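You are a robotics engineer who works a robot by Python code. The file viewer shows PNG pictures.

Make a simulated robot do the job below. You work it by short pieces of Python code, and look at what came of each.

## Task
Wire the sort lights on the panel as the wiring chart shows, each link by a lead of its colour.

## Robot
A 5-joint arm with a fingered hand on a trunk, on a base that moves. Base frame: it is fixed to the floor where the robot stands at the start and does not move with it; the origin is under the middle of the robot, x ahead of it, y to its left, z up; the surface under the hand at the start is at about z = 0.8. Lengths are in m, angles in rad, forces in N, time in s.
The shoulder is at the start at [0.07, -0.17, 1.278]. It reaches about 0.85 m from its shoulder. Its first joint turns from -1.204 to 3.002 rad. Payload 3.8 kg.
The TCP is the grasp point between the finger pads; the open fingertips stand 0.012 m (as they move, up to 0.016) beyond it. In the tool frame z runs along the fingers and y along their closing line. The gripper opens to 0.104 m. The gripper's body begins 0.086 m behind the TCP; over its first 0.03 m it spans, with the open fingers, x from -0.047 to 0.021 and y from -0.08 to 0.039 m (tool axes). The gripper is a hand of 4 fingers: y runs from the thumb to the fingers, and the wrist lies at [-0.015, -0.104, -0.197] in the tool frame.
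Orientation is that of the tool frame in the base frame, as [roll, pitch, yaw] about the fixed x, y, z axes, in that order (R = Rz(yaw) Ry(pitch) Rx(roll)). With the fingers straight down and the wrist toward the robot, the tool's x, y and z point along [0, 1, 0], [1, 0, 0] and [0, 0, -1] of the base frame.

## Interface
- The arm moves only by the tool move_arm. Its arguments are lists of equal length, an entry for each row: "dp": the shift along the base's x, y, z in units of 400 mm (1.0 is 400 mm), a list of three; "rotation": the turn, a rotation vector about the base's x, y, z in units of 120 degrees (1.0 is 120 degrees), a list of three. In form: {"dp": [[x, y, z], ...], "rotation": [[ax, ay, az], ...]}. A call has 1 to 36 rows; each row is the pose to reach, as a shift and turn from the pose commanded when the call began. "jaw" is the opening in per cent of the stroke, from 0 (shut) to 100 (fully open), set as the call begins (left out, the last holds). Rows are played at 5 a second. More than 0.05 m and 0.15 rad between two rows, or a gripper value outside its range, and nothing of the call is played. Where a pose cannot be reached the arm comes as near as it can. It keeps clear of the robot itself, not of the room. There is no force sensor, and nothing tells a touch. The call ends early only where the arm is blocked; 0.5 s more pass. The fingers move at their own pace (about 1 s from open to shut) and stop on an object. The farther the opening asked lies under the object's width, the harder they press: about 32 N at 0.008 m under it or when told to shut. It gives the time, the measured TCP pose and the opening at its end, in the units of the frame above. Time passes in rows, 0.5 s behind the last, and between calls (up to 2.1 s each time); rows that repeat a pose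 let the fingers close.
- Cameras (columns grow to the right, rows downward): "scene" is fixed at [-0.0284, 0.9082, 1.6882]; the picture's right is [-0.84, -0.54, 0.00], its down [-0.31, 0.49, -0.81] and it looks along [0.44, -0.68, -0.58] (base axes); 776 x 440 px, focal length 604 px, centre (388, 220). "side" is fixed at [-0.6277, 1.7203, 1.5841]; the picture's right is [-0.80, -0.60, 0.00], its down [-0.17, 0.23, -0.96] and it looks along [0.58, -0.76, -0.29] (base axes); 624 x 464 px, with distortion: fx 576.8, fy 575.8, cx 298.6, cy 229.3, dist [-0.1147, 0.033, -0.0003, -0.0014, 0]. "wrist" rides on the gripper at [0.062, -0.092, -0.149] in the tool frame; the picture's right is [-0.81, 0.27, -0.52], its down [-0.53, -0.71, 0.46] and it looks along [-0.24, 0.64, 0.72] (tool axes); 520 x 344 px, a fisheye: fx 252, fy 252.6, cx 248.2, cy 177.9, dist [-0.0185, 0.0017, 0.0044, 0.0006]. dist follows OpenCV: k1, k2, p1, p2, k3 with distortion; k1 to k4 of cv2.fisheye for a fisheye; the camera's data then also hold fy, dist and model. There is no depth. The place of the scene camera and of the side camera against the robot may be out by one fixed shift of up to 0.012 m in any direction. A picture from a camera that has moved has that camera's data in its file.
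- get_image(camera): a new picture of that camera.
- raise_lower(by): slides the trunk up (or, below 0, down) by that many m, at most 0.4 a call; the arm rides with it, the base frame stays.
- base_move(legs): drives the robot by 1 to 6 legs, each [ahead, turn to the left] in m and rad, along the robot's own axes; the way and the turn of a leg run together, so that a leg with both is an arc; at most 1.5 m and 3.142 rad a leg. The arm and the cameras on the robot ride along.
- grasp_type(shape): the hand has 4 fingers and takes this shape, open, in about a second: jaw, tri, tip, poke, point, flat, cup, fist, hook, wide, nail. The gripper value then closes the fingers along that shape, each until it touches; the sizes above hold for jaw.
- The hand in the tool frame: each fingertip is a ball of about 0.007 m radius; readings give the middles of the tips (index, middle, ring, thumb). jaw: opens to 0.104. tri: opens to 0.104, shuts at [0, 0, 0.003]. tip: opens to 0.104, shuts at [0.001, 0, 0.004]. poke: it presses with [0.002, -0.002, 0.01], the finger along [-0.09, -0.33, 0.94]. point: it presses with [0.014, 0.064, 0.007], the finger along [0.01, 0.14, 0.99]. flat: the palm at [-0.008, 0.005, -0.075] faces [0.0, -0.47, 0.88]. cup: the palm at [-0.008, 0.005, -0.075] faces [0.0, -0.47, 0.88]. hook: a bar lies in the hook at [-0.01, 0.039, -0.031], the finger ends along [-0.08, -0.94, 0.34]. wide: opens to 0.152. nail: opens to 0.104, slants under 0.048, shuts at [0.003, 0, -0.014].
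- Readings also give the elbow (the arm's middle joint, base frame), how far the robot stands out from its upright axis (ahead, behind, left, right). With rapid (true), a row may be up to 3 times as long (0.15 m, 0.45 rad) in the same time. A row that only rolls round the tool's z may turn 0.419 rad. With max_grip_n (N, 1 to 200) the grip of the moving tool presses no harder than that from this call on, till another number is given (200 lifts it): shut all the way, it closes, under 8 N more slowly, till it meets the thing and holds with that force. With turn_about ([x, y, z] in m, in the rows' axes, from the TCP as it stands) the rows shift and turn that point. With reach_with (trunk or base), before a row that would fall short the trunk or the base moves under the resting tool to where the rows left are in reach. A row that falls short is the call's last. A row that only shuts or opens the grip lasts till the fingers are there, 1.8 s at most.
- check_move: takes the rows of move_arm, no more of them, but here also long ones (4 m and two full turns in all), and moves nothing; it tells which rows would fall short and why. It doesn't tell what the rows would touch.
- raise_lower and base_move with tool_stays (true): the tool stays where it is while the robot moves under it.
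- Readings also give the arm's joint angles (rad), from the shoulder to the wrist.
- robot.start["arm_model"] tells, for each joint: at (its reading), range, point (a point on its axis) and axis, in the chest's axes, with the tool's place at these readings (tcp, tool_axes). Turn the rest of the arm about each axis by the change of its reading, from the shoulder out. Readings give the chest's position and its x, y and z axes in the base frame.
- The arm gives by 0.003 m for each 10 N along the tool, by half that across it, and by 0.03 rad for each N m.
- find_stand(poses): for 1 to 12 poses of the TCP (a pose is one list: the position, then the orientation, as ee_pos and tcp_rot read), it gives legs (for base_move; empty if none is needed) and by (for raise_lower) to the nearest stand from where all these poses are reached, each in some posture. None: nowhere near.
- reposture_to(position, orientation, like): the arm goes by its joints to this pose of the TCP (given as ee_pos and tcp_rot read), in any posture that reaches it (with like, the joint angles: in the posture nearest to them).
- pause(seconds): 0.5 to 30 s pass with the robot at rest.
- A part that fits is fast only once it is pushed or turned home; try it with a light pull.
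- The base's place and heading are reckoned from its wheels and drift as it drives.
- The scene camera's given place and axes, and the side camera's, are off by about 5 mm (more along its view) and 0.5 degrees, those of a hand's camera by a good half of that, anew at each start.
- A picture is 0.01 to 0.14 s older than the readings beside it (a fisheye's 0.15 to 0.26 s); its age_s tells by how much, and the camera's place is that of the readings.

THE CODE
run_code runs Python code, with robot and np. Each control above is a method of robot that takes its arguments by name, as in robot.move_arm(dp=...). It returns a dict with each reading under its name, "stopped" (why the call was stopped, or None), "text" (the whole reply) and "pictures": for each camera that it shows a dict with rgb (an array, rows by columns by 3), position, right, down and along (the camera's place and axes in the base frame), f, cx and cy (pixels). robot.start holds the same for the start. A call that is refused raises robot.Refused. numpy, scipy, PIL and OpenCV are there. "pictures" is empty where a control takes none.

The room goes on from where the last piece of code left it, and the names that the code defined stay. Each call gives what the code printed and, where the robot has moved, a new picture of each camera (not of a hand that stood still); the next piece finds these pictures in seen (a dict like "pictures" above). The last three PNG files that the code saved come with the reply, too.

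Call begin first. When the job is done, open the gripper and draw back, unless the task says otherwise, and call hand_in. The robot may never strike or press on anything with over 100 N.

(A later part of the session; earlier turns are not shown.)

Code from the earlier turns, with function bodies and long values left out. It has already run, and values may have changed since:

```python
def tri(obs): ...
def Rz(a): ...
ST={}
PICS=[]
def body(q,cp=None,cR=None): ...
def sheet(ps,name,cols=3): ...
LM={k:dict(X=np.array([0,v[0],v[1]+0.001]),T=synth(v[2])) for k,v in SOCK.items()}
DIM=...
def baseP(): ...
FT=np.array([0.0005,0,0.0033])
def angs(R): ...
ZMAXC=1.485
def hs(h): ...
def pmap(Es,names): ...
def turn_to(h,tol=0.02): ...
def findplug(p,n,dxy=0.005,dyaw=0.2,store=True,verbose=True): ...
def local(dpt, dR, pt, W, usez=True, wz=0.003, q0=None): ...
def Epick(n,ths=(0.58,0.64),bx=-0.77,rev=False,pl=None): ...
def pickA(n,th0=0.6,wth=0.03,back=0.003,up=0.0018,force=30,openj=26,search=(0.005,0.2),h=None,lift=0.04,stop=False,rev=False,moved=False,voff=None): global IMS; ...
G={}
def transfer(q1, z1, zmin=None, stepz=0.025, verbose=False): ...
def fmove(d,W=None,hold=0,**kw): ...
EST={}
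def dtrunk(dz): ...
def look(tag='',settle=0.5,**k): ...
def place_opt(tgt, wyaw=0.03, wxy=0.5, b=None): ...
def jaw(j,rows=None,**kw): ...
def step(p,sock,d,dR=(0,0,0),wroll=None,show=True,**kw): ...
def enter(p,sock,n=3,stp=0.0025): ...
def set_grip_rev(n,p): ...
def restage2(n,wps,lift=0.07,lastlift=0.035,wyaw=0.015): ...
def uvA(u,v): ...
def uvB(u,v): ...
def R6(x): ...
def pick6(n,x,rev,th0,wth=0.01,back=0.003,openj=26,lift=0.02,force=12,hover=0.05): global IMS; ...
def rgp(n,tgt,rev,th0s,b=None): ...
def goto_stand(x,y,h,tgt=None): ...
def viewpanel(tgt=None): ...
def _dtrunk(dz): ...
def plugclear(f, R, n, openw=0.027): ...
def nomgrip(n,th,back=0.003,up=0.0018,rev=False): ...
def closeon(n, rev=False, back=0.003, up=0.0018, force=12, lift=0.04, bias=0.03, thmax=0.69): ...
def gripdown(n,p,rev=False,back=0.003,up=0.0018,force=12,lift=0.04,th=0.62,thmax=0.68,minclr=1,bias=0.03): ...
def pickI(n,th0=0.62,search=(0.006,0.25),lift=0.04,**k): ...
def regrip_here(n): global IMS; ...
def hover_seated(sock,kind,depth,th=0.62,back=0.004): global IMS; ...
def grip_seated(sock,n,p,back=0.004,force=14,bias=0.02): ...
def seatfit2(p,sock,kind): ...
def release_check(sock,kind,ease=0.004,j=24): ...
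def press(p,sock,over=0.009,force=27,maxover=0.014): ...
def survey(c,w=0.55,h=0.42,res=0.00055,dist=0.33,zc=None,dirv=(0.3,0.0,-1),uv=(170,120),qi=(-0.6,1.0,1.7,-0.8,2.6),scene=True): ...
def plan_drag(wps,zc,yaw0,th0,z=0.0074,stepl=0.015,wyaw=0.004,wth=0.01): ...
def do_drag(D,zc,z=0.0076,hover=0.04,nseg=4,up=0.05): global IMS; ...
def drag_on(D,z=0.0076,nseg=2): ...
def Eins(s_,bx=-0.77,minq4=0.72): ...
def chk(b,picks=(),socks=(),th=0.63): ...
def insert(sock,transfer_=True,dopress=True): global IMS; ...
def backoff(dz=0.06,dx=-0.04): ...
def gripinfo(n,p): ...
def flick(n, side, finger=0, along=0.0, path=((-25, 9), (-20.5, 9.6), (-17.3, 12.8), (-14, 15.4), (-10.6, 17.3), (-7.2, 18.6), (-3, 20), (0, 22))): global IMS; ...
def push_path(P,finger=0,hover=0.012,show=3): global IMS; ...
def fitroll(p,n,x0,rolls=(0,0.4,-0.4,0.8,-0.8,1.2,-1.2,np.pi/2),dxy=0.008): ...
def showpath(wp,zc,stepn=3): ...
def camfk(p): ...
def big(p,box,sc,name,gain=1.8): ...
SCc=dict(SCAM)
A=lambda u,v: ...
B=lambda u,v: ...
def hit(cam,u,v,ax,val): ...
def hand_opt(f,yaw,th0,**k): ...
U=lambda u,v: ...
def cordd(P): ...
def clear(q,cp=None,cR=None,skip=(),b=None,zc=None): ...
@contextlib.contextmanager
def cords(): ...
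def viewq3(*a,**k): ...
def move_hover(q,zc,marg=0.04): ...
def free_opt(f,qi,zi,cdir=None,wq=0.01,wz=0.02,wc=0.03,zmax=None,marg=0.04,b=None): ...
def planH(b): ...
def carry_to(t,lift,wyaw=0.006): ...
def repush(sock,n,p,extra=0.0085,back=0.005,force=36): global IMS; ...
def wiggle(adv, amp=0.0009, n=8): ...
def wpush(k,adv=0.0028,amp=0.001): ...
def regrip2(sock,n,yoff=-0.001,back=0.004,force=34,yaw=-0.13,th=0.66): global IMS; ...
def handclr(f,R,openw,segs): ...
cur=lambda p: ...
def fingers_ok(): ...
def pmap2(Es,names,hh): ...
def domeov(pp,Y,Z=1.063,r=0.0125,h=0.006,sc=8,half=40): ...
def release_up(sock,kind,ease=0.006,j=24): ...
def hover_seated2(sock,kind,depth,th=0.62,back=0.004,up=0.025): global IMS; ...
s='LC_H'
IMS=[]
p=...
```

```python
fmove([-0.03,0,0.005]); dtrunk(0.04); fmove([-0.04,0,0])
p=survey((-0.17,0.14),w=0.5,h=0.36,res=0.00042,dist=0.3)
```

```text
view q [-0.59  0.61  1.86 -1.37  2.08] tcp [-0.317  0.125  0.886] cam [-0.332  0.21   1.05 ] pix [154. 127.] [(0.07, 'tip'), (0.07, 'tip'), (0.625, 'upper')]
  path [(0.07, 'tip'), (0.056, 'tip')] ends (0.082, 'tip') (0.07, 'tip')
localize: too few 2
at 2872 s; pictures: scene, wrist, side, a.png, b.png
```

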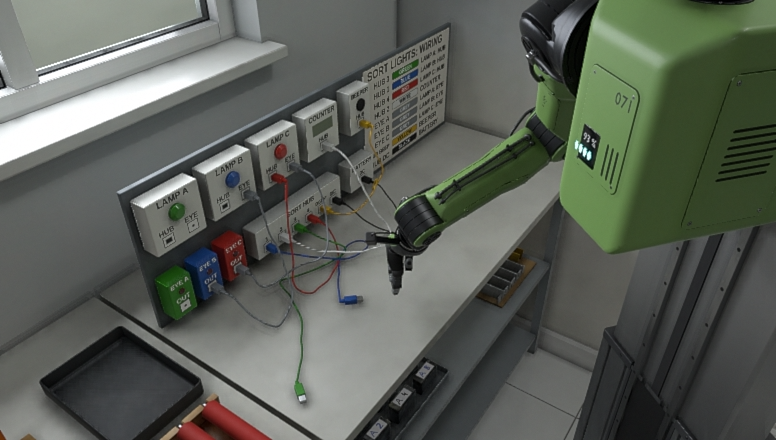

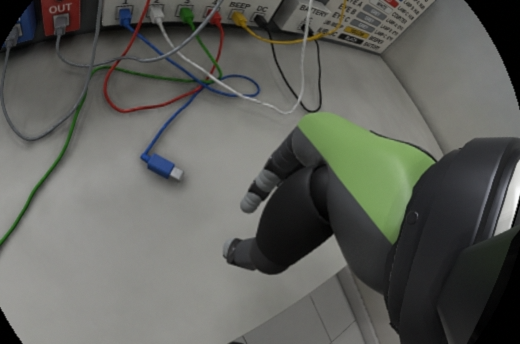

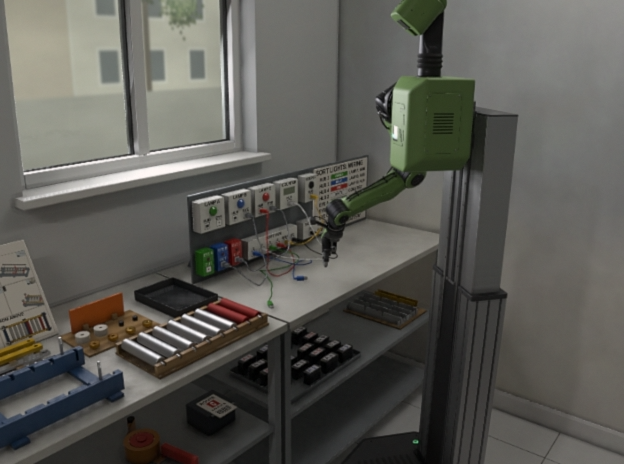

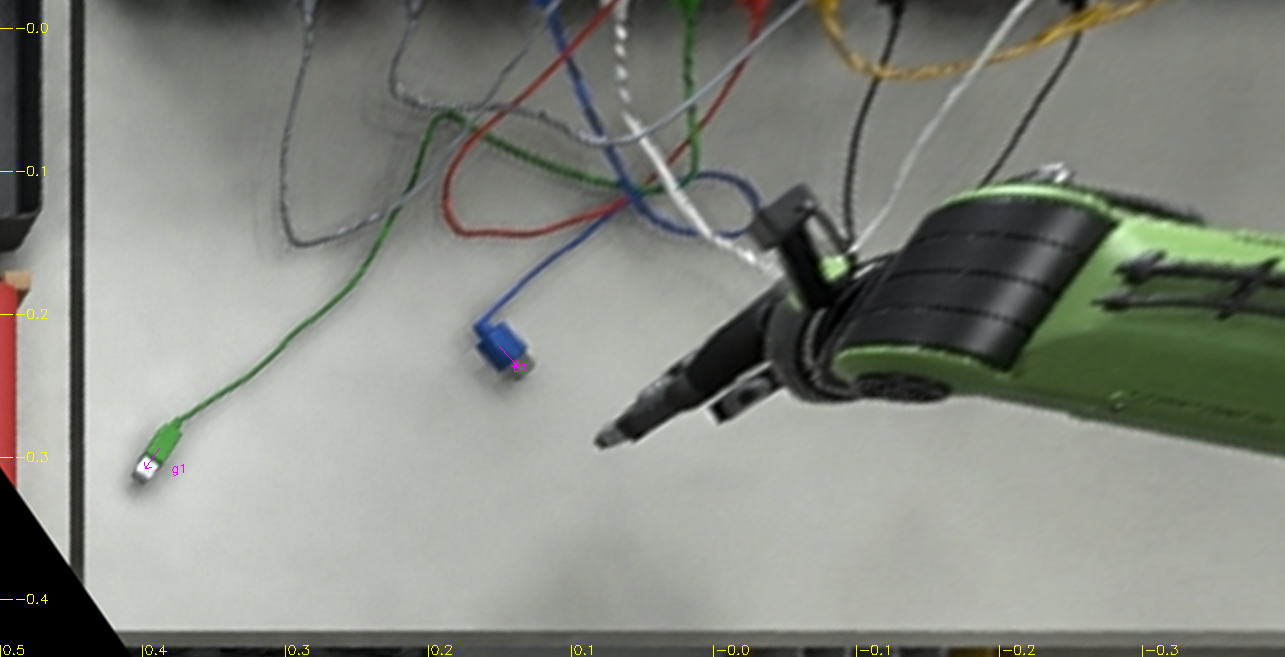

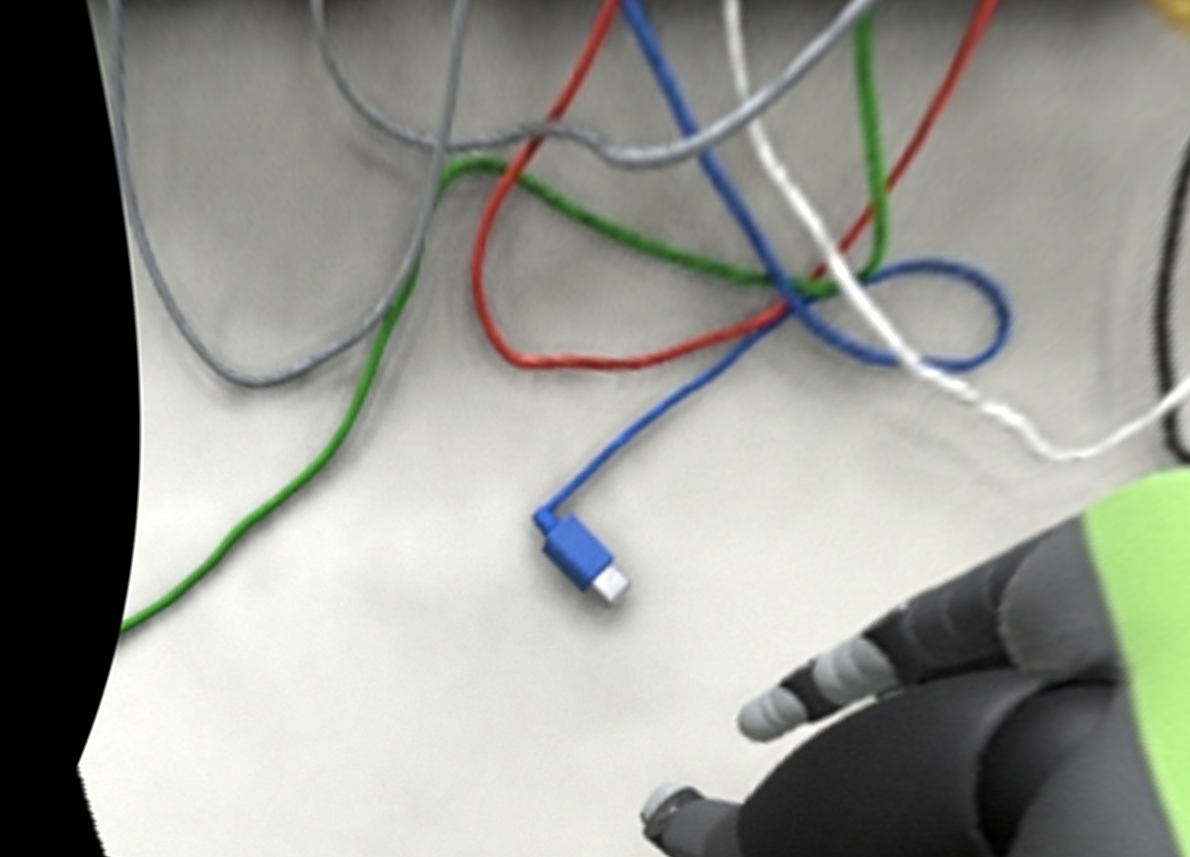

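```python
IMS=[findplug(p,'b1',0.005,0.2)]
R_=(-0.3,-0.42,-0.55)
pmap([Epick('b1',ths=R_,rev=True),Epick('b1',ths=R_,rev=True,pl=(-0.27,0.22,2.6)),Epick('b1',ths=R_,rev=True,pl=(-0.25,0.25,2.0))],['rev pick','rev 2.6','rev 2.0'])
pmap([Epick('b1',pl=(-0.27,0.22,2.9)),Epick('b1',pl=(-0.27,0.22,2.5)),Eins('LB_H')],['A 2.9','A 2.5','LB_H'])
```

```text
b1 [-0.2226  0.1477 -2.374 ] moved [ 1.1 -1.5  1.1] score 10.2 q 0.52
      rev pick                          | rev 2.6                           | rev 2.0                          
 -0.2 ............................654.. | ................................. | .................................
 -0.1 ..........................643223. | ................................. | .................................
 -0.0 .........................5310001. | ................................. | .................................
  0.1 ........................41000000. | .........................6666.... | .................................
  0.2 ......................6200000000. | .....................655433223... | .................................
  0.3 .....................40000000012. | ................666433221000112.. | .................................
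  0.4 ....................400000000136. | ................442110012324413.. | .................................
  0.5 ...................30000000124... | ...............32111224456....... | .................................
  0.6 ..................30000000045.... | .............110123456........... | .................................
  0.7 ................620000000236..... | .............233456.............. | .................................
  0.8 ...............510000023346...... | ............4456................. | .................................
  0.9 ..............400000235566....... | ............6.................... | .................................
  1.0 ............630000245............ | ................................. | .................................
  1.1 ..........641000246.............. | ................................. | .................................
  1.2 ........642000246................ | ................................. | .................................
  1.3 ......643000246.................. | ................................. | .................................
  1.4 .....53100136.................... | ................................. | .................................
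  1.5 ....4100235...................... | ................................. | .................................
  1.6 ...4001366....................... | ................................. | .................................
      A 2.9                             | A 2.5                             | LB_H                             
  0.2 ................................. | ................................. | ...........................654...
  0.3 ................................. | ................................. | .........................64321...
  0.4 ................................. | ................................. | ........................5200002..
  0.5 ................................. | ................................. | ......................630001324..
  0.6 ................................. | ................................. | .....................41001246....
  0.7 ................................. | ..................6.553432....... | ...................620013456.....
  0.8 ................................. | ................562401110........ | ..................5000246........
  0.9 ...................6.546......... | ..............6230001010......... | .................30025...........
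  1.0 .................423554.......... | ............631000000001......... | ...............62014.............
  1.1 .............6.52142334.......... | ...........410000000000.......... | ..............40036..............
  1.2 ............4101034333........... | .........5300000000000........... | ............62025................
  1.3 ..........43101022223............ | ........4000000000000............ | ...........5004..................
  1.4 .........400000001122............ | ......630000000000024............ | ..........4026...................
  1.5 .......410000000000.............. | .....500000000000135............. | .........304.....................
  1.6 .....6310000000000............... | ....200000000012345.............. | ........436......................
at 2872 s; pictures: none, as the robot has not moved
```

```python
for b in [(-0.77,0.44,0.42),(-0.77,0.48,0.38),(-0.8,0.48,0.38),(-0.77,0.56,0.27)]:
    print(b)
    for t in [(-0.30,0.22,2.5),(-0.30,0.26,2.4)]:
        rgp('b1',t,True,[-0.42],b=np.array(b))
```

```text
(-0.77, 0.44, 0.42)
rev pick  q [ 0.1   0.74  1.81 -1.96  1.  ] zc 1.192 err [-0. -0.  0.] dyaw 0.00 th -0.37 roll 0.00
       place q [ 0.46  0.35  0.56 -1.72  2.13] zc 1.434 err [0.1 0.2 0. ] dyaw 0.12 th -0.34 roll -0.01
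rev pick  q [ 0.1   0.74  1.81 -1.96  1.  ] zc 1.192 err [-0. -0.  0.] dyaw 0.00 th -0.37 roll 0.00
       place q [ 0.49  0.3   0.56 -1.75  2.23] zc 1.434 err [0.1 0.3 0. ] dyaw 0.16 th -0.33 roll -0.01
(-0.77, 0.48, 0.38)
rev pick  q [ 0.13  0.76  1.75 -1.92  0.92] zc 1.187 err [-0. -0.  0.] dyaw 0.00 th -0.42 roll 0.00
       place q [ 0.49  0.4   0.55 -1.76  2.01] zc 1.412 err [0.2 0.2 0. ] dyaw 0.12 th -0.40 roll -0.01
rev pick  q [ 0.13  0.76  1.75 -1.92  0.92] zc 1.187 err [-0. -0.  0.] dyaw 0.00 th -0.42 roll 0.00
       place q [ 0.51  0.34  0.55 -1.78  2.12] zc 1.416 err [0.2 0.3 0. ] dyaw 0.17 th -0.38 roll -0.01
(-0.8, 0.48, 0.38)
rev pick  q [ 0.26  0.77  1.7  -1.96  0.84] zc 1.148 err [-0. -0.  0.] dyaw 0.00 th -0.40 roll 0.00
       place q [ 0.56  0.43  0.56 -1.84  2.01] zc 1.375 err [0.2 0.2 0. ] dyaw 0.09 th -0.39 roll -0.01
rev pick  q [ 0.26  0.77  1.7  -1.96  0.84] zc 1.148 err [-0. -0.  0.] dyaw 0.00 th -0.40 roll 0.00
       place q [ 0.59  0.37  0.55 -1.86  2.11] zc 1.381 err [0.3 0.2 0. ] dyaw 0.14 th -0.37 roll -0.01
(-0.77, 0.56, 0.27)
rev pick  q [ 0.2   0.76  1.6  -1.75  0.79] zc 1.191 err [-0. -0.  0.] dyaw 0.00 th -0.42 roll 0.00
       place q [ 0.56  0.48  0.59 -1.86  1.91] zc 1.358 err [0.1 0.  0. ] dyaw 0.03 th -0.42 roll -0.00
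rev pick  q [ 0.2   0.76  1.6  -1.75  0.79] zc 1.191 err [-0. -0.  0.] dyaw 0.00 th -0.42 roll 0.00
       place q [ 0.57  0.41  0.57 -1.87  2.01] zc 1.371 err [0.2 0.1 0. ] dyaw 0.08 th -0.41 roll -0.01
at 2872 s; pictures: none, as the robot has not moved
```

```python
p=goto_stand(-0.77,0.56,0.27)
rgp('b1',(-0.30,0.22,2.5),True,[-0.42])
p=pickA('b1',th0=-0.42,wth=0.01,force=12,rev=True,search=(0.006,0.25),stop=True)
```

```text
path [(0.07, 'tip'), (0.07, 'tip')] ends (0.068, 'tip') (0.232, 'tip')
base [-0.7674  0.5629  0.2549] t 2885.7
view q [ 0.06  0.63  1.72 -1.35  0.49] tcp [-0.197  0.23   0.991] cam [-0.262  0.359  1.107] pix [152.  90.] [(0.178, 'tip'), (0.049, 'tip'), (0.913, 'upper')]
  path [(0.146, 'tip'), (0.048, 'tip')] ends (0.141, 'tip') (0.049, 'tip')
loc n=13 med=0.06 max=0.17 dcam [-5.1 -2.3 -0. ] seg [-0.8035 -0.0348 -0.0287]
base [-0.7694  0.5677  0.2411]
rev pick  q [ 0.26  0.77  1.64 -1.8   0.73] zc 1.162 err [-0. -0.  0.] dyaw 0.00 th -0.42 roll 0.00
       place q [ 0.57  0.48  0.65 -1.93  1.9 ] zc 1.341 err [-0.  0.  0.] dyaw -0.00 th -0.42 roll 0.00
pick b1 q [ 0.26  0.77  1.64 -1.8   0.73] zc 1.162 err [-0. -0.  0.] dyaw 0.00 th -0.42 roll 0.00
  path [(0.19, 'tip'), (0.062, 'tip')] ends (0.053, 'tip') (0.126, 'tip')
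loc n=7 med=0.06 max=0.11 dcam [ 0.5 -1.7  0.2] seg [-0.8035 -0.0352 -0.029 ]
b1 [-0.2229  0.1491 -2.3635] moved [-0.3  1.4  0.6] score 10.8 q 0.59
at 2895 s; pictures: scene, wrist, side, a.png
```

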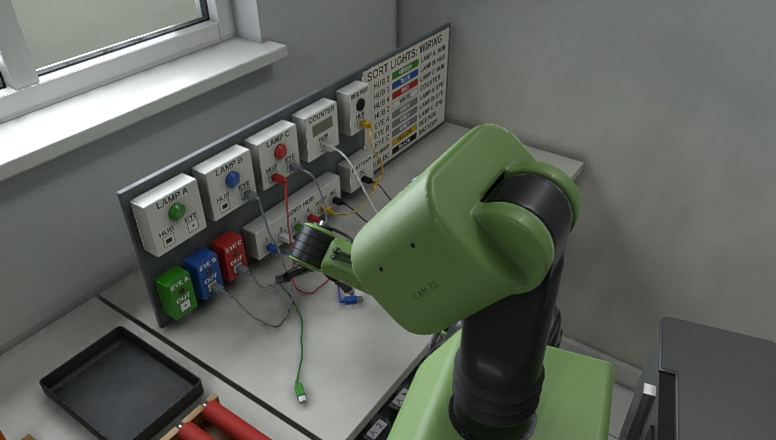

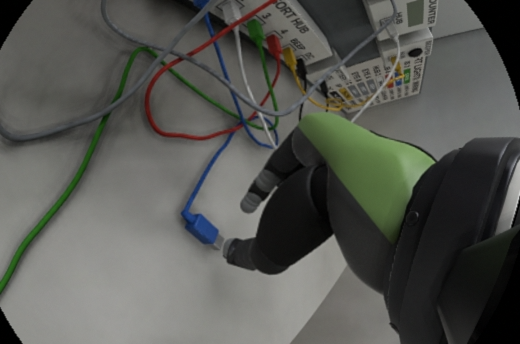

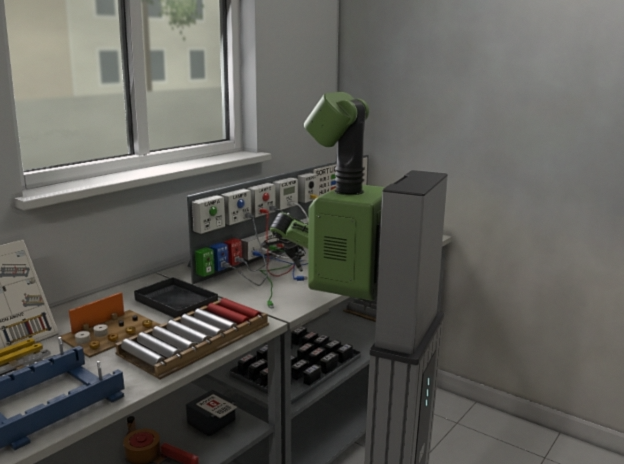

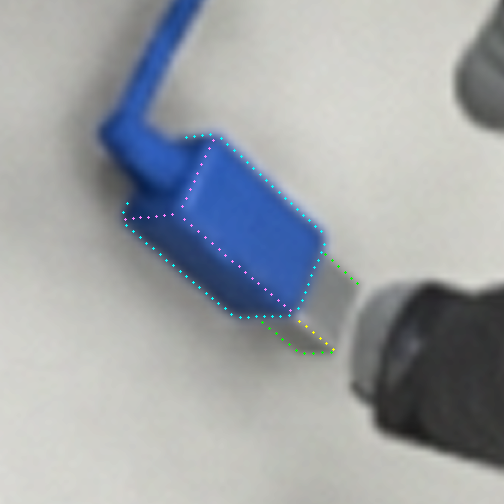

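```python
b=baseP(); P_,rad,nm=body(ST['q'],np.array([b[0],b[1],ST['cp'][2]]),Rz(b[2]))
for a,r_,n_ in zip(P_,rad,nm): print(n_,a.round(3),r_)
# grey cord points by triangulation
```

```text
upper [-0.589  0.316  1.089] 0.06
upper [-0.518  0.211  0.974] 0.06
fore [-0.429  0.231  0.995] 0.058
fore [-0.339  0.251  1.017] 0.058
fore [-0.247  0.272  1.038] 0.058
flange [-0.237  0.236  0.999] 0.045
cam [-0.2    0.3    0.969] 0.03
palm [-0.221  0.2    0.963] 0.04
palm2 [-0.196  0.154  0.931] 0.036
thumb [-0.235  0.193  0.898] 0.022
ring [-0.216  0.128  0.896] 0.012
tip [-0.205  0.131  0.85 ] 0.008
tip [-0.24   0.167  0.85 ] 0.008
at 2895 s; pictures: none, as the robot has not moved
```

```python
p=gripdown('b1',p,True,0.003,0.0018,12,0.02,-0.42); set_grip_rev('b1',ST['gp']); print(ST['r']['grip_width'])
```

```text
replan q [ 0.25  0.76  1.64 -1.8   0.73] zc 1.164 err [-0. -0.  0.] dyaw 0.00 th -0.42 roll 0.00
clear [(32, 'table')]
  align d [-0.7  0.8  0. ] dR [-1. -1.  3.] dz 0.0 left [ 0. -0.  0.]
err(along,left,up) [-0.1 -0.2 19.8] dyaw -0.003 th -0.42 roll 0.001
b1 [-0.2229  0.1488 -2.3774] moved [ 0.  -0.3 -0.8] score 0.0 q 0.57
err(along,left,up) [-0.5  0.4  0.2] dyaw -0.003 th -0.42 roll 0.001
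grip 0.0108 [0.0026, 0.0099, 0.004] [-0.0005, -0.0151, 0.0033]
grip 0.0107
0.0107
at 2904 s; pictures: scene, wrist, side
```

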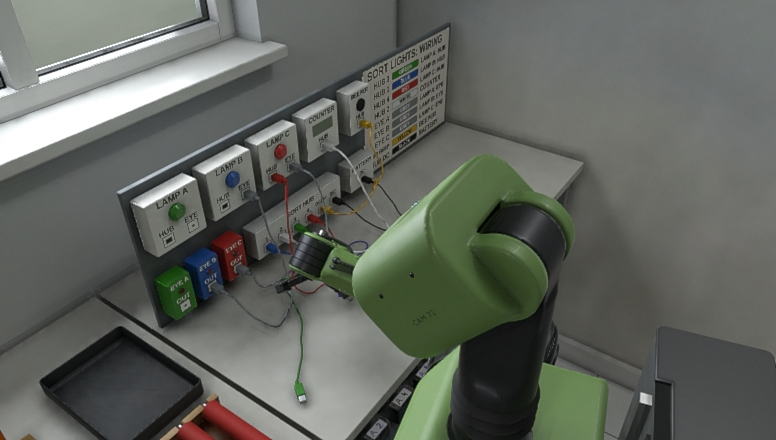

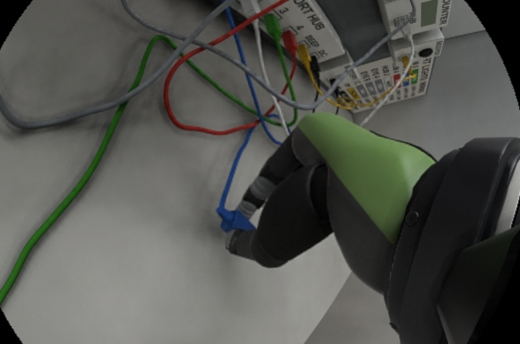

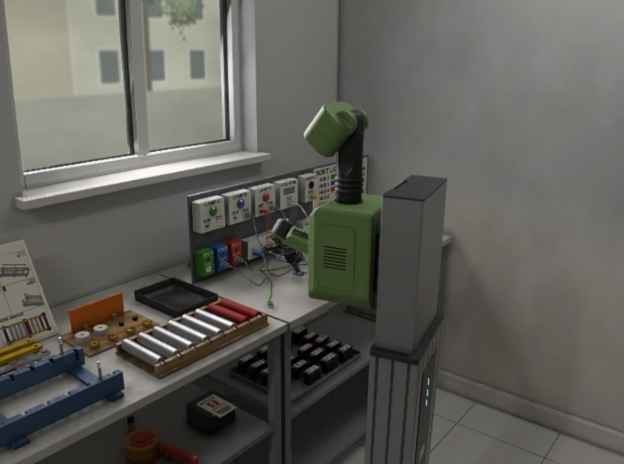

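```python
def polyd(pts,n=12):
    pts=np.array(pts,float); return np.concatenate([np.linspace(a,b_,n,endpoint=False) for a,b_ in zip(pts[:-1],pts[1:])])
def curve3(c1,pl1,c2,pl2):
    out=[]; P2=polyd(pl2,20)
    for uv in polyd(pl1,2):
        best=None
        for w in P2:
            X,e=tri([(c1,uv),(c2,w)]); er=np.abs(np.array(e)).sum()
            if best is None or er<best[0]: best=(er,X)
        if best[0]<2.5: out.append(best[1])
    return np.array(out)
GC=curve3(p['P'],[(228,1),(200,35),(165,75),(120,103),(60,122),(20,125)],SCc,[(254,198),(262,215),(272,240),(283,270),(292,300),(288,318),(277,327)])
print(GC.round(3))
for t in [(-0.27,0.18,-2.9),(-0.30,0.20,2.9),(-0.31,0.22,2.5)]:
    g=place_opt(t,wyaw=0.015,wxy=0.3); b=baseP()
    for dz in (0.0,0.05):
        P_,rad,nm=body(g['q'],np.array([b[0],b[1],g['zc']+dz]),Rz(b[2])); d=np.linalg.norm(P_[:,None]-GC[None],axis=2).min(1)-rad; i=d.argmin(); print('   ',nm[i],P_[i].round(3),d[i].round(3))
```

```text
[[-0.183  0.279  0.908]
 [-0.119  0.233  0.766]
 [-0.139  0.264  0.791]
 [-0.143  0.278  0.796]]
place q [ 0.19  0.69  1.62 -1.96  1.16] zc 1.220 err [-1.5 -2.7 -0. ] dyaw 0.11 th -0.33 roll 0.04 want th -0.42
    cam [-0.197  0.297  0.944] 0.013
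    cam [-0.197  0.297  0.994] 0.059
place q [ 0.38  0.52  1.   -1.96  1.7 ] zc 1.328 err [-1.8 -1.3 -0. ] dyaw -0.13 th -0.39 roll 0.05 want th -0.42
    cam [-0.16   0.235  0.938] 0.028
    cam [-0.16   0.235  0.988] 0.064
place q [ 0.55  0.46  0.6  -1.86  1.91] zc 1.363 err [ 0.  0. -0.] dyaw 0.01 th -0.42 roll -0.00 want th -0.42
    flange [-0.226  0.246  0.96 ] 0.03
    cam [-0.156  0.22   0.98 ] 0.066
at 2904 s; pictures: none, as the robot has not moved
```

```python
c=[(i,pp) for i,pp in enumerate(PICS) if pp['cam']=='wrist' and 'P' in pp and np.linalg.norm(np.array(pp['P']['position'])-[-0.332,0.21,1.05])<0.01]; print([i for i,_ in c])
ps=c[-1][1]
GC=curve3(ps['P'],[(99,1),(97,35),(92,68),(82,100),(55,128),(25,138)],SCc,[(254,198),(262,215),(272,240),(283,270),(292,300),(288,318),(277,327)]); print(GC.round(3))
GC=curve3(ps['P'],[(99,1),(97,35),(92,68),(82,100),(55,128),(25,138)],p['P'],[(228,1),(200,35),(165,75),(120,103),(60,122),(20,125)]); print(GC.round(3))
```

```text
[798]
[[-0.063  0.195  0.913]
 [-0.07   0.196  0.894]
 [-0.076  0.197  0.875]
 [-0.086  0.2    0.859]
 [-0.095  0.204  0.841]
 [-0.108  0.212  0.828]
 [-0.121  0.22   0.819]
 [-0.138  0.237  0.819]
 [-0.149  0.256  0.814]
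 [-0.164  0.269  0.833]]
[[-0.086  0.197  0.882]
 [-0.098  0.2    0.868]
 [-0.109  0.204  0.854]
 [-0.121  0.211  0.842]
 [-0.127  0.219  0.825]
 [-0.137  0.238  0.817]
 [-0.141  0.257  0.805]
 [-0.149  0.275  0.813]]
at 2904 s; pictures: none, as the robot has not moved
```

```python
dtrunk(0.03)
for t in [(-0.26,0.17,-2.85),(-0.29,0.195,2.95)]:
    g=place_opt(t,wyaw=0.015,wxy=0.3); transfer(g['q'],min(ZMAXC,g['zc']+0.045))
p=look(); big(p,(60,0,400,300),3,'a.png'); print(ST['r']['grip_width'])
```

```text
place q [ 0.22  0.71  1.61 -1.96  1.09] zc 1.202 err [-1.3 -2.1  0. ] dyaw 0.11 th -0.34 roll 0.03 want th -0.42
place q [ 0.38  0.54  1.04 -1.96  1.66] zc 1.316 err [-2.3 -1.8 -0. ] dyaw -0.13 th -0.37 roll 0.06 want th -0.42
localize: too few 0
0.011
at 2921 s; pictures: scene, wrist, side, a.png
```

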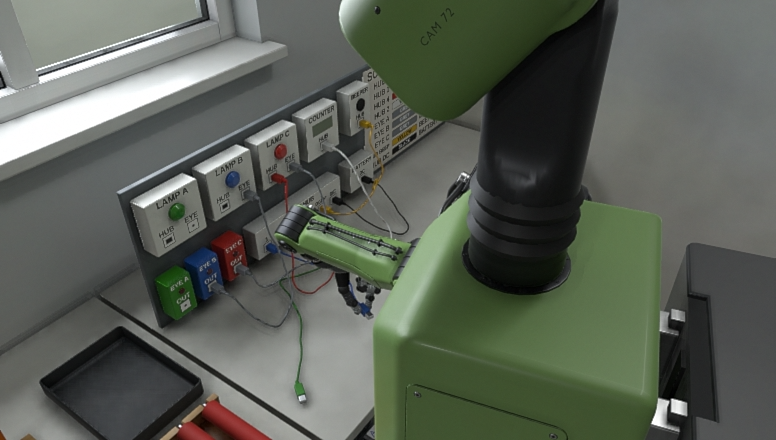

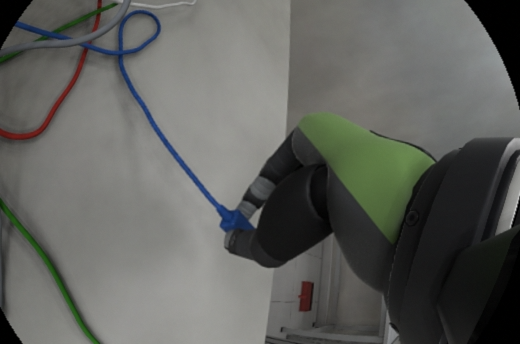

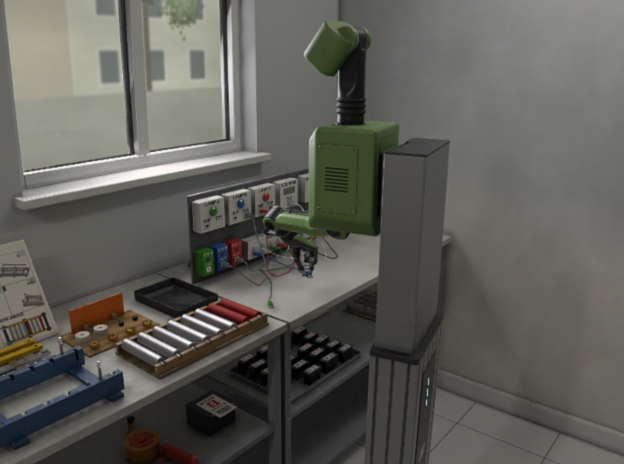

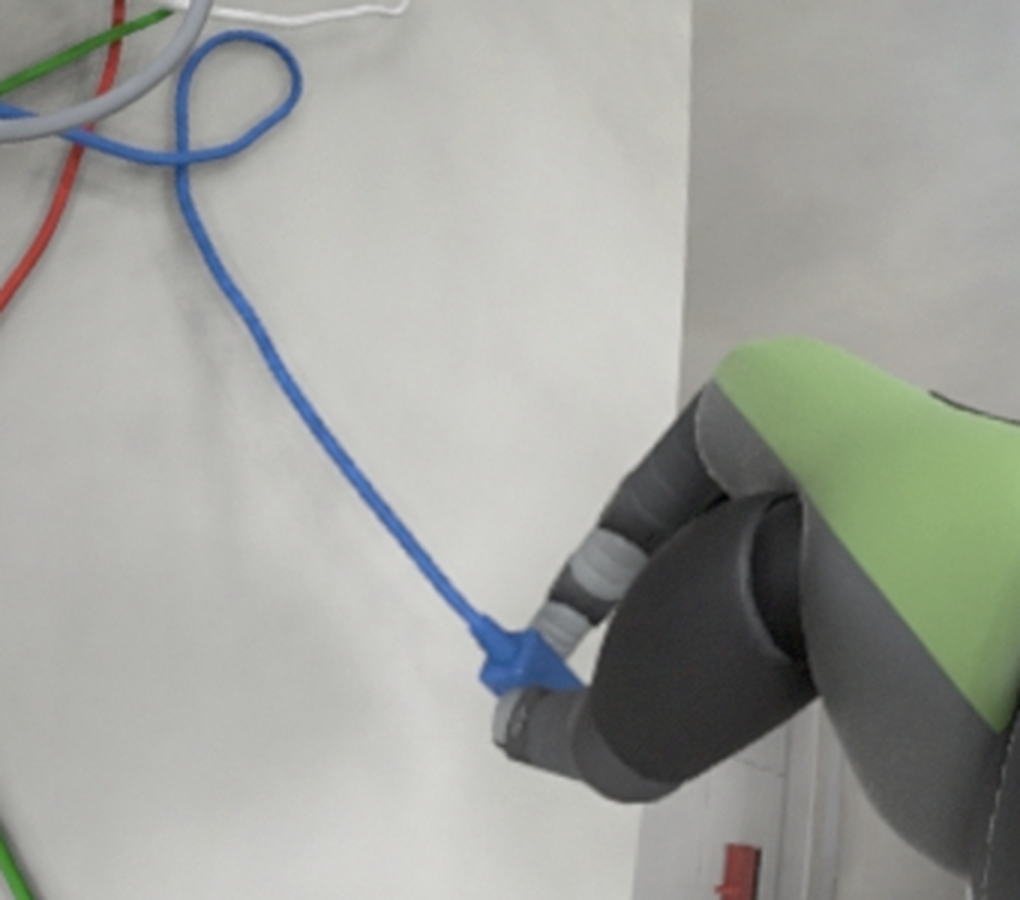

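```python
IMS=[]; p=restage2('b1',[(-0.295,0.21,2.5)],lastlift=0.03)
```

```text
place q [ 0.59  0.5   0.64 -1.93  1.88] zc 1.332 err [-0.  0.  0.] dyaw -0.00 th -0.42 roll 0.00 want th -0.42
localize: too few 0
localize: too few 0
localize: too few 0
localize: too few 0
b1 [-0.294   0.2117  2.49  ] moved [ 1.1  1.9 -0.6] score 10.7 q 0.55
at 2930 s; pictures: scene, wrist, side, b.png, a.png
```

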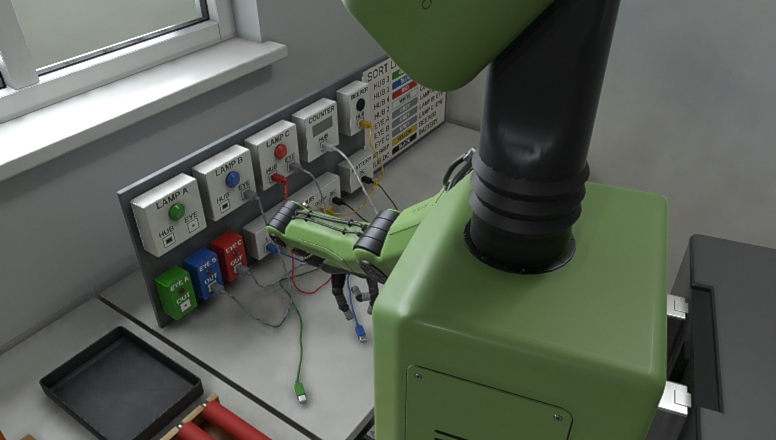

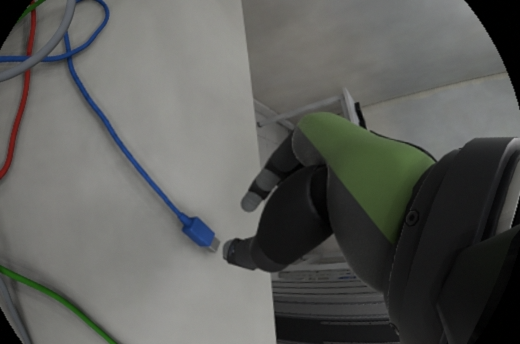

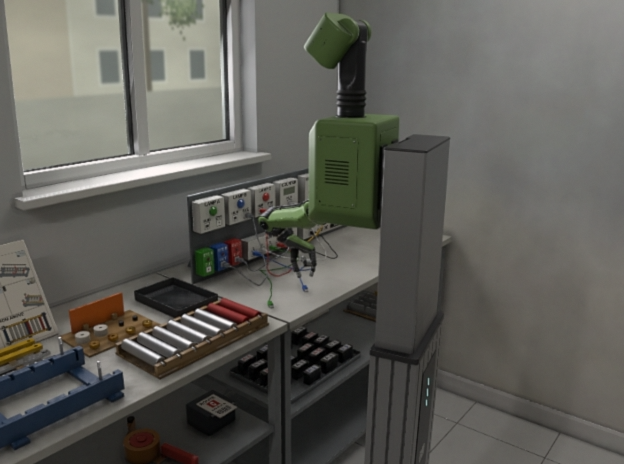

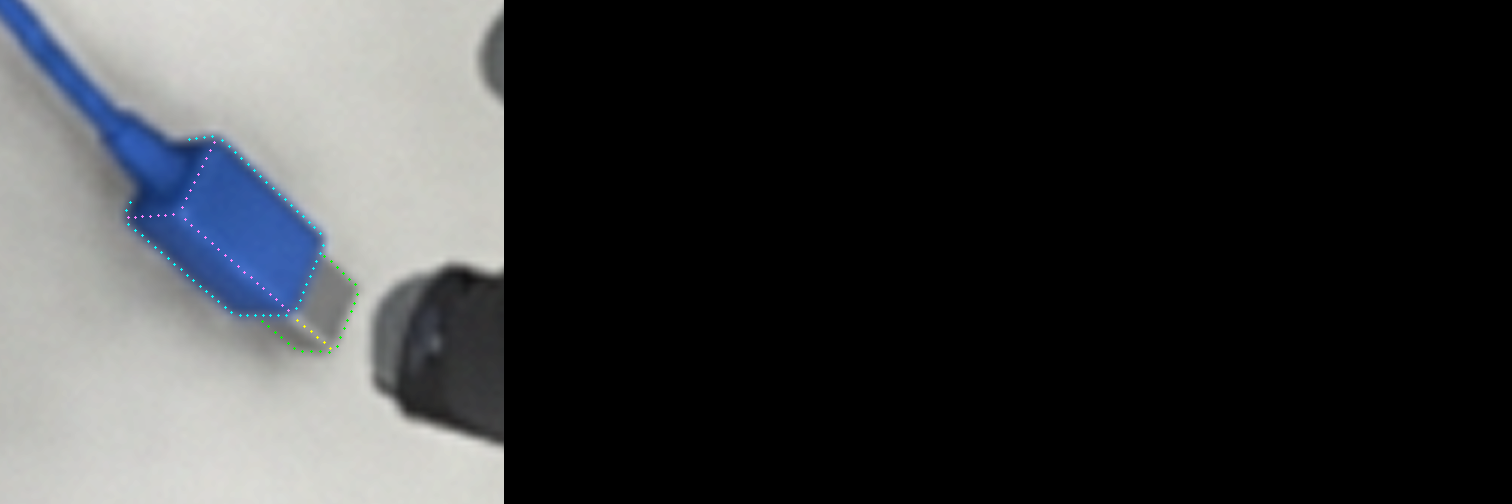

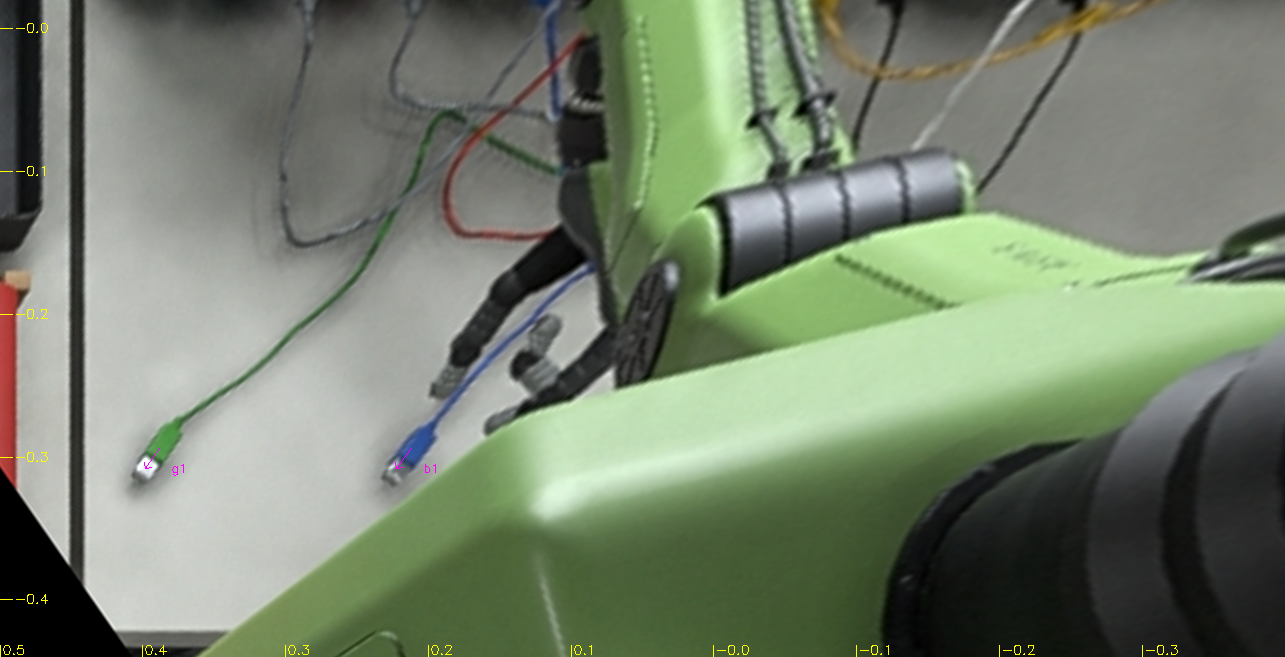

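```python
dtrunk(0.06)
for b in [(-0.77,0.28,1.0),(-0.77,0.25,1.05),(-0.78,0.26,1.03)]: chk(np.array(b),['b1'],['LB_H'])
```

```text
stand [-0.77  0.28  1.  ]
   b1 q [-1.01  1.17  1.35  0.72  1.58] zc 1.306 err [-0. -0.  0.] dyaw -0.00 th 0.63 roll -0.00 [(10, 'table')] [(0.032, 'palm2'), (0.188, 'fore'), (0.678, 'upper')]
   LB_H q [ 0.02  0.84  1.5  -1.77  2.66] zc 1.425 err [-0. -0.  0.] dyaw 0.00 th 0.63 roll 0.00
   LB_H q [ 0.18  0.83  1.27 -1.68  2.51] zc 1.431 err [-0. -0.  0.] dyaw 0.00 th 0.55 roll 0.00
stand [-0.77  0.25  1.05]
   b1 q [-0.99  1.14  1.37  0.66  1.59] zc 1.313 err [-0. -0.  0.] dyaw -0.00 th 0.63 roll -0.00 [(10, 'table')] [(0.032, 'palm2'), (0.188, 'fore'), (0.664, 'upper')]
   LB_H q [ 0.03  0.84  1.47 -1.79  2.68] zc 1.427 err [-0. -0.  0.] dyaw 0.00 th 0.63 roll 0.00
   LB_H q [ 0.19  0.83  1.24 -1.69  2.53] zc 1.434 err [-0. -0.  0.] dyaw 0.00 th 0.55 roll 0.00
stand [-0.78  0.26  1.03]
   b1 q [-0.99  1.17  1.35  0.7   1.6 ] zc 1.306 err [-0. -0.  0.] dyaw -0.00 th 0.63 roll -0.00 [(10, 'table')] [(0.032, 'palm2'), (0.188, 'fore'), (0.671, 'upper')]
   LB_H q [ 0.06  0.85  1.46 -1.77  2.65] zc 1.418 err [-0. -0.  0.] dyaw 0.00 th 0.63 roll 0.00
   LB_H q [ 0.22  0.84  1.24 -1.7   2.49] zc 1.419 err [-0. -0.  0.] dyaw 0.00 th 0.55 roll 0.00
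at 2931 s; pictures: scene, wrist, side
```

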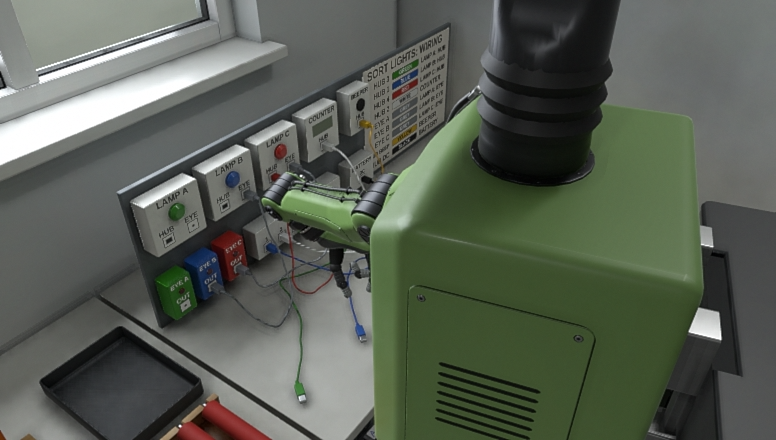

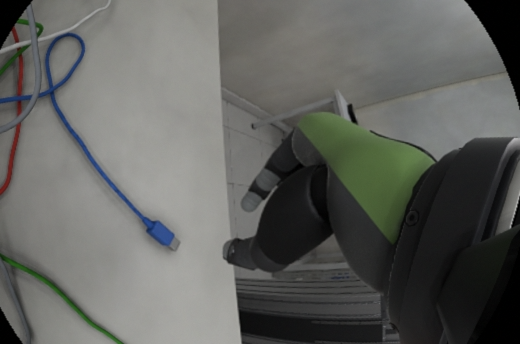

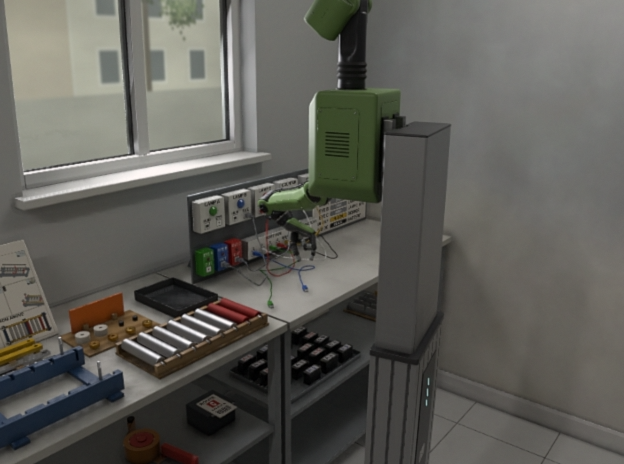

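```python
p=goto_stand(-0.775,0.265,1.02,tgt=[-0.03,0.2,0.9]); chk(baseP(),['b1'],['LB_H'])
p=pickA('b1',th0=0.63,stop=True,search=(0.008,0.2))
```

```text
path [(0.11, 'tip'), (0.034, 'cam')] ends (0.034, 'cam') (0.138, 'tip')
base [-0.7753  0.2715  1.0119] t 2946.4
view q [ 0.02  0.8   1.78 -1.32 -1.02] tcp [-0.058  0.364  1.081] cam [-0.23   0.335  1.144] pix [ 63. 154.] [(0.252, 'tip'), (0.044, 'tip'), (0.821, 'upper')]
  path [(0.153, 'tip'), (0.039, 'tip')] ends (0.234, 'tip') (0.044, 'tip')
loc n=18 med=0.06 max=0.16 dcam [ 0.   0.4 -1.1] seg [-0.8031 -0.0358 -0.0287]
base [-0.7735  0.2715  1.0127]
stand [-0.77  0.27  1.01]
   b1 q [-1.    1.17  1.35  0.71  1.59] zc 1.306 err [-0. -0.  0.] dyaw -0.00 th 0.63 roll -0.00 [(10, 'table')] [(0.032, 'palm2'), (0.188, 'fore'), (0.674, 'upper')]
   LB_H q [ 0.03  0.85  1.48 -1.77  2.66] zc 1.423 err [-0. -0.  0.] dyaw 0.00 th 0.63 roll 0.00
   LB_H q [ 0.19  0.83  1.26 -1.69  2.5 ] zc 1.427 err [ 0.  0. -0.] dyaw -0.00 th 0.55 roll -0.00
pick b1 q [-0.99  1.15  1.35  0.69  1.59] zc 1.310 err [-0. -0.  0.] dyaw -0.00 th 0.63 roll -0.00
  path [(0.095, 'tip'), (0.029, 'tip')] ends (0.042, 'tip') (0.049, 'ring')
loc n=7 med=0.07 max=0.12 dcam [1.6 1.3 0.1] seg [-0.8026 -0.0349 -0.0294]
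b1 [-0.2961  0.211   2.4865] moved [-2.1 -0.7 -0.2] score 10.6 q 0.59
at 2962 s; pictures: scene, wrist, side, a.png
```

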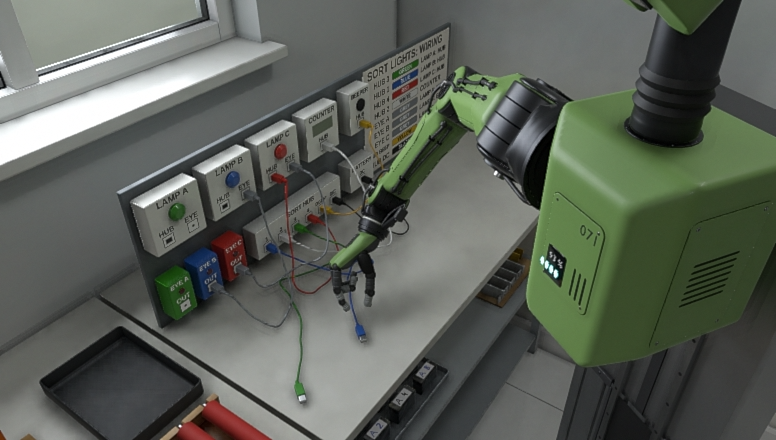

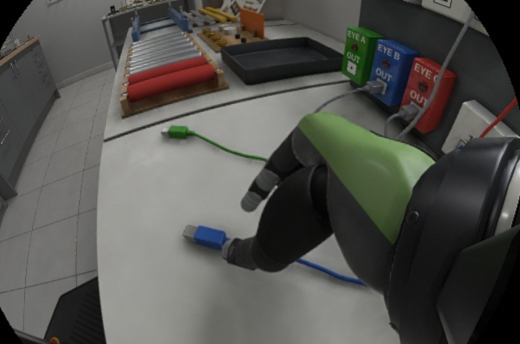

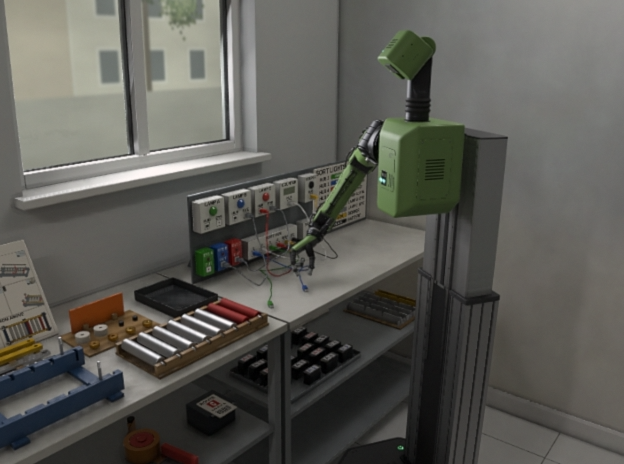

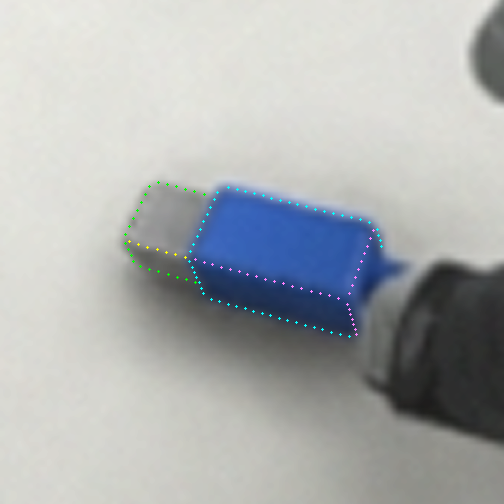

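```python
p=gripdown('b1',p,th=0.64); gripinfo('b1',p)
```

```text
replan q [-1.    1.16  1.35  0.72  1.59] zc 1.306 err [-0. -0.  0.] dyaw -0.00 th 0.64 roll -0.00
clear [(10, 'table')]
  align d [ 0.8 -1.4  0. ] dR [-2.  1.  2.] dz 0.0 left [-0.  2. -0.]
err(along,left,up) [-0.4 -0.7 19.5] dyaw -0.001 th 0.63 roll 0.006
b1 [-0.2961  0.2114  2.5152] moved [0.  0.4 1.6] score 0.0 q 0.48
err(along,left,up) [0.1 0.2 0.7] dyaw -0.030 th 0.63 roll 0.006
  square: dz -4.8 left [-0.  0. -0.]
b1 [-0.2964  0.2115  2.5136] moved [-0.3  0.1 -0.1] score 0.0 q 0.49
err(along,left,up) [-0.3  0.   0.6] dyaw 0.002 th 0.63 roll -0.001
grip 0.0093 [0.0011, 0.0104, 0.0038] [0.0014, -0.014, 0.0024]
b1 [-0.2972  0.2101  2.5391] moved [-0.8 -1.4  1.5] score 6.1 q 0.50
grip 0.0086
grip: pinch in plug frame [-2.9 -1.4  2.2] yaw in hand -0.001 q 0.56
  inhand d(mm) [ 0.4 -0.1 -0. ] rot(deg r,p,y) [ 0.  -3.7 -0.8] q 0.62
skew 0.014 pinch [-3.3 -1.4  2.3] th 0.57
at 2974 s; pictures: scene, wrist, side, a.png, g.png
```

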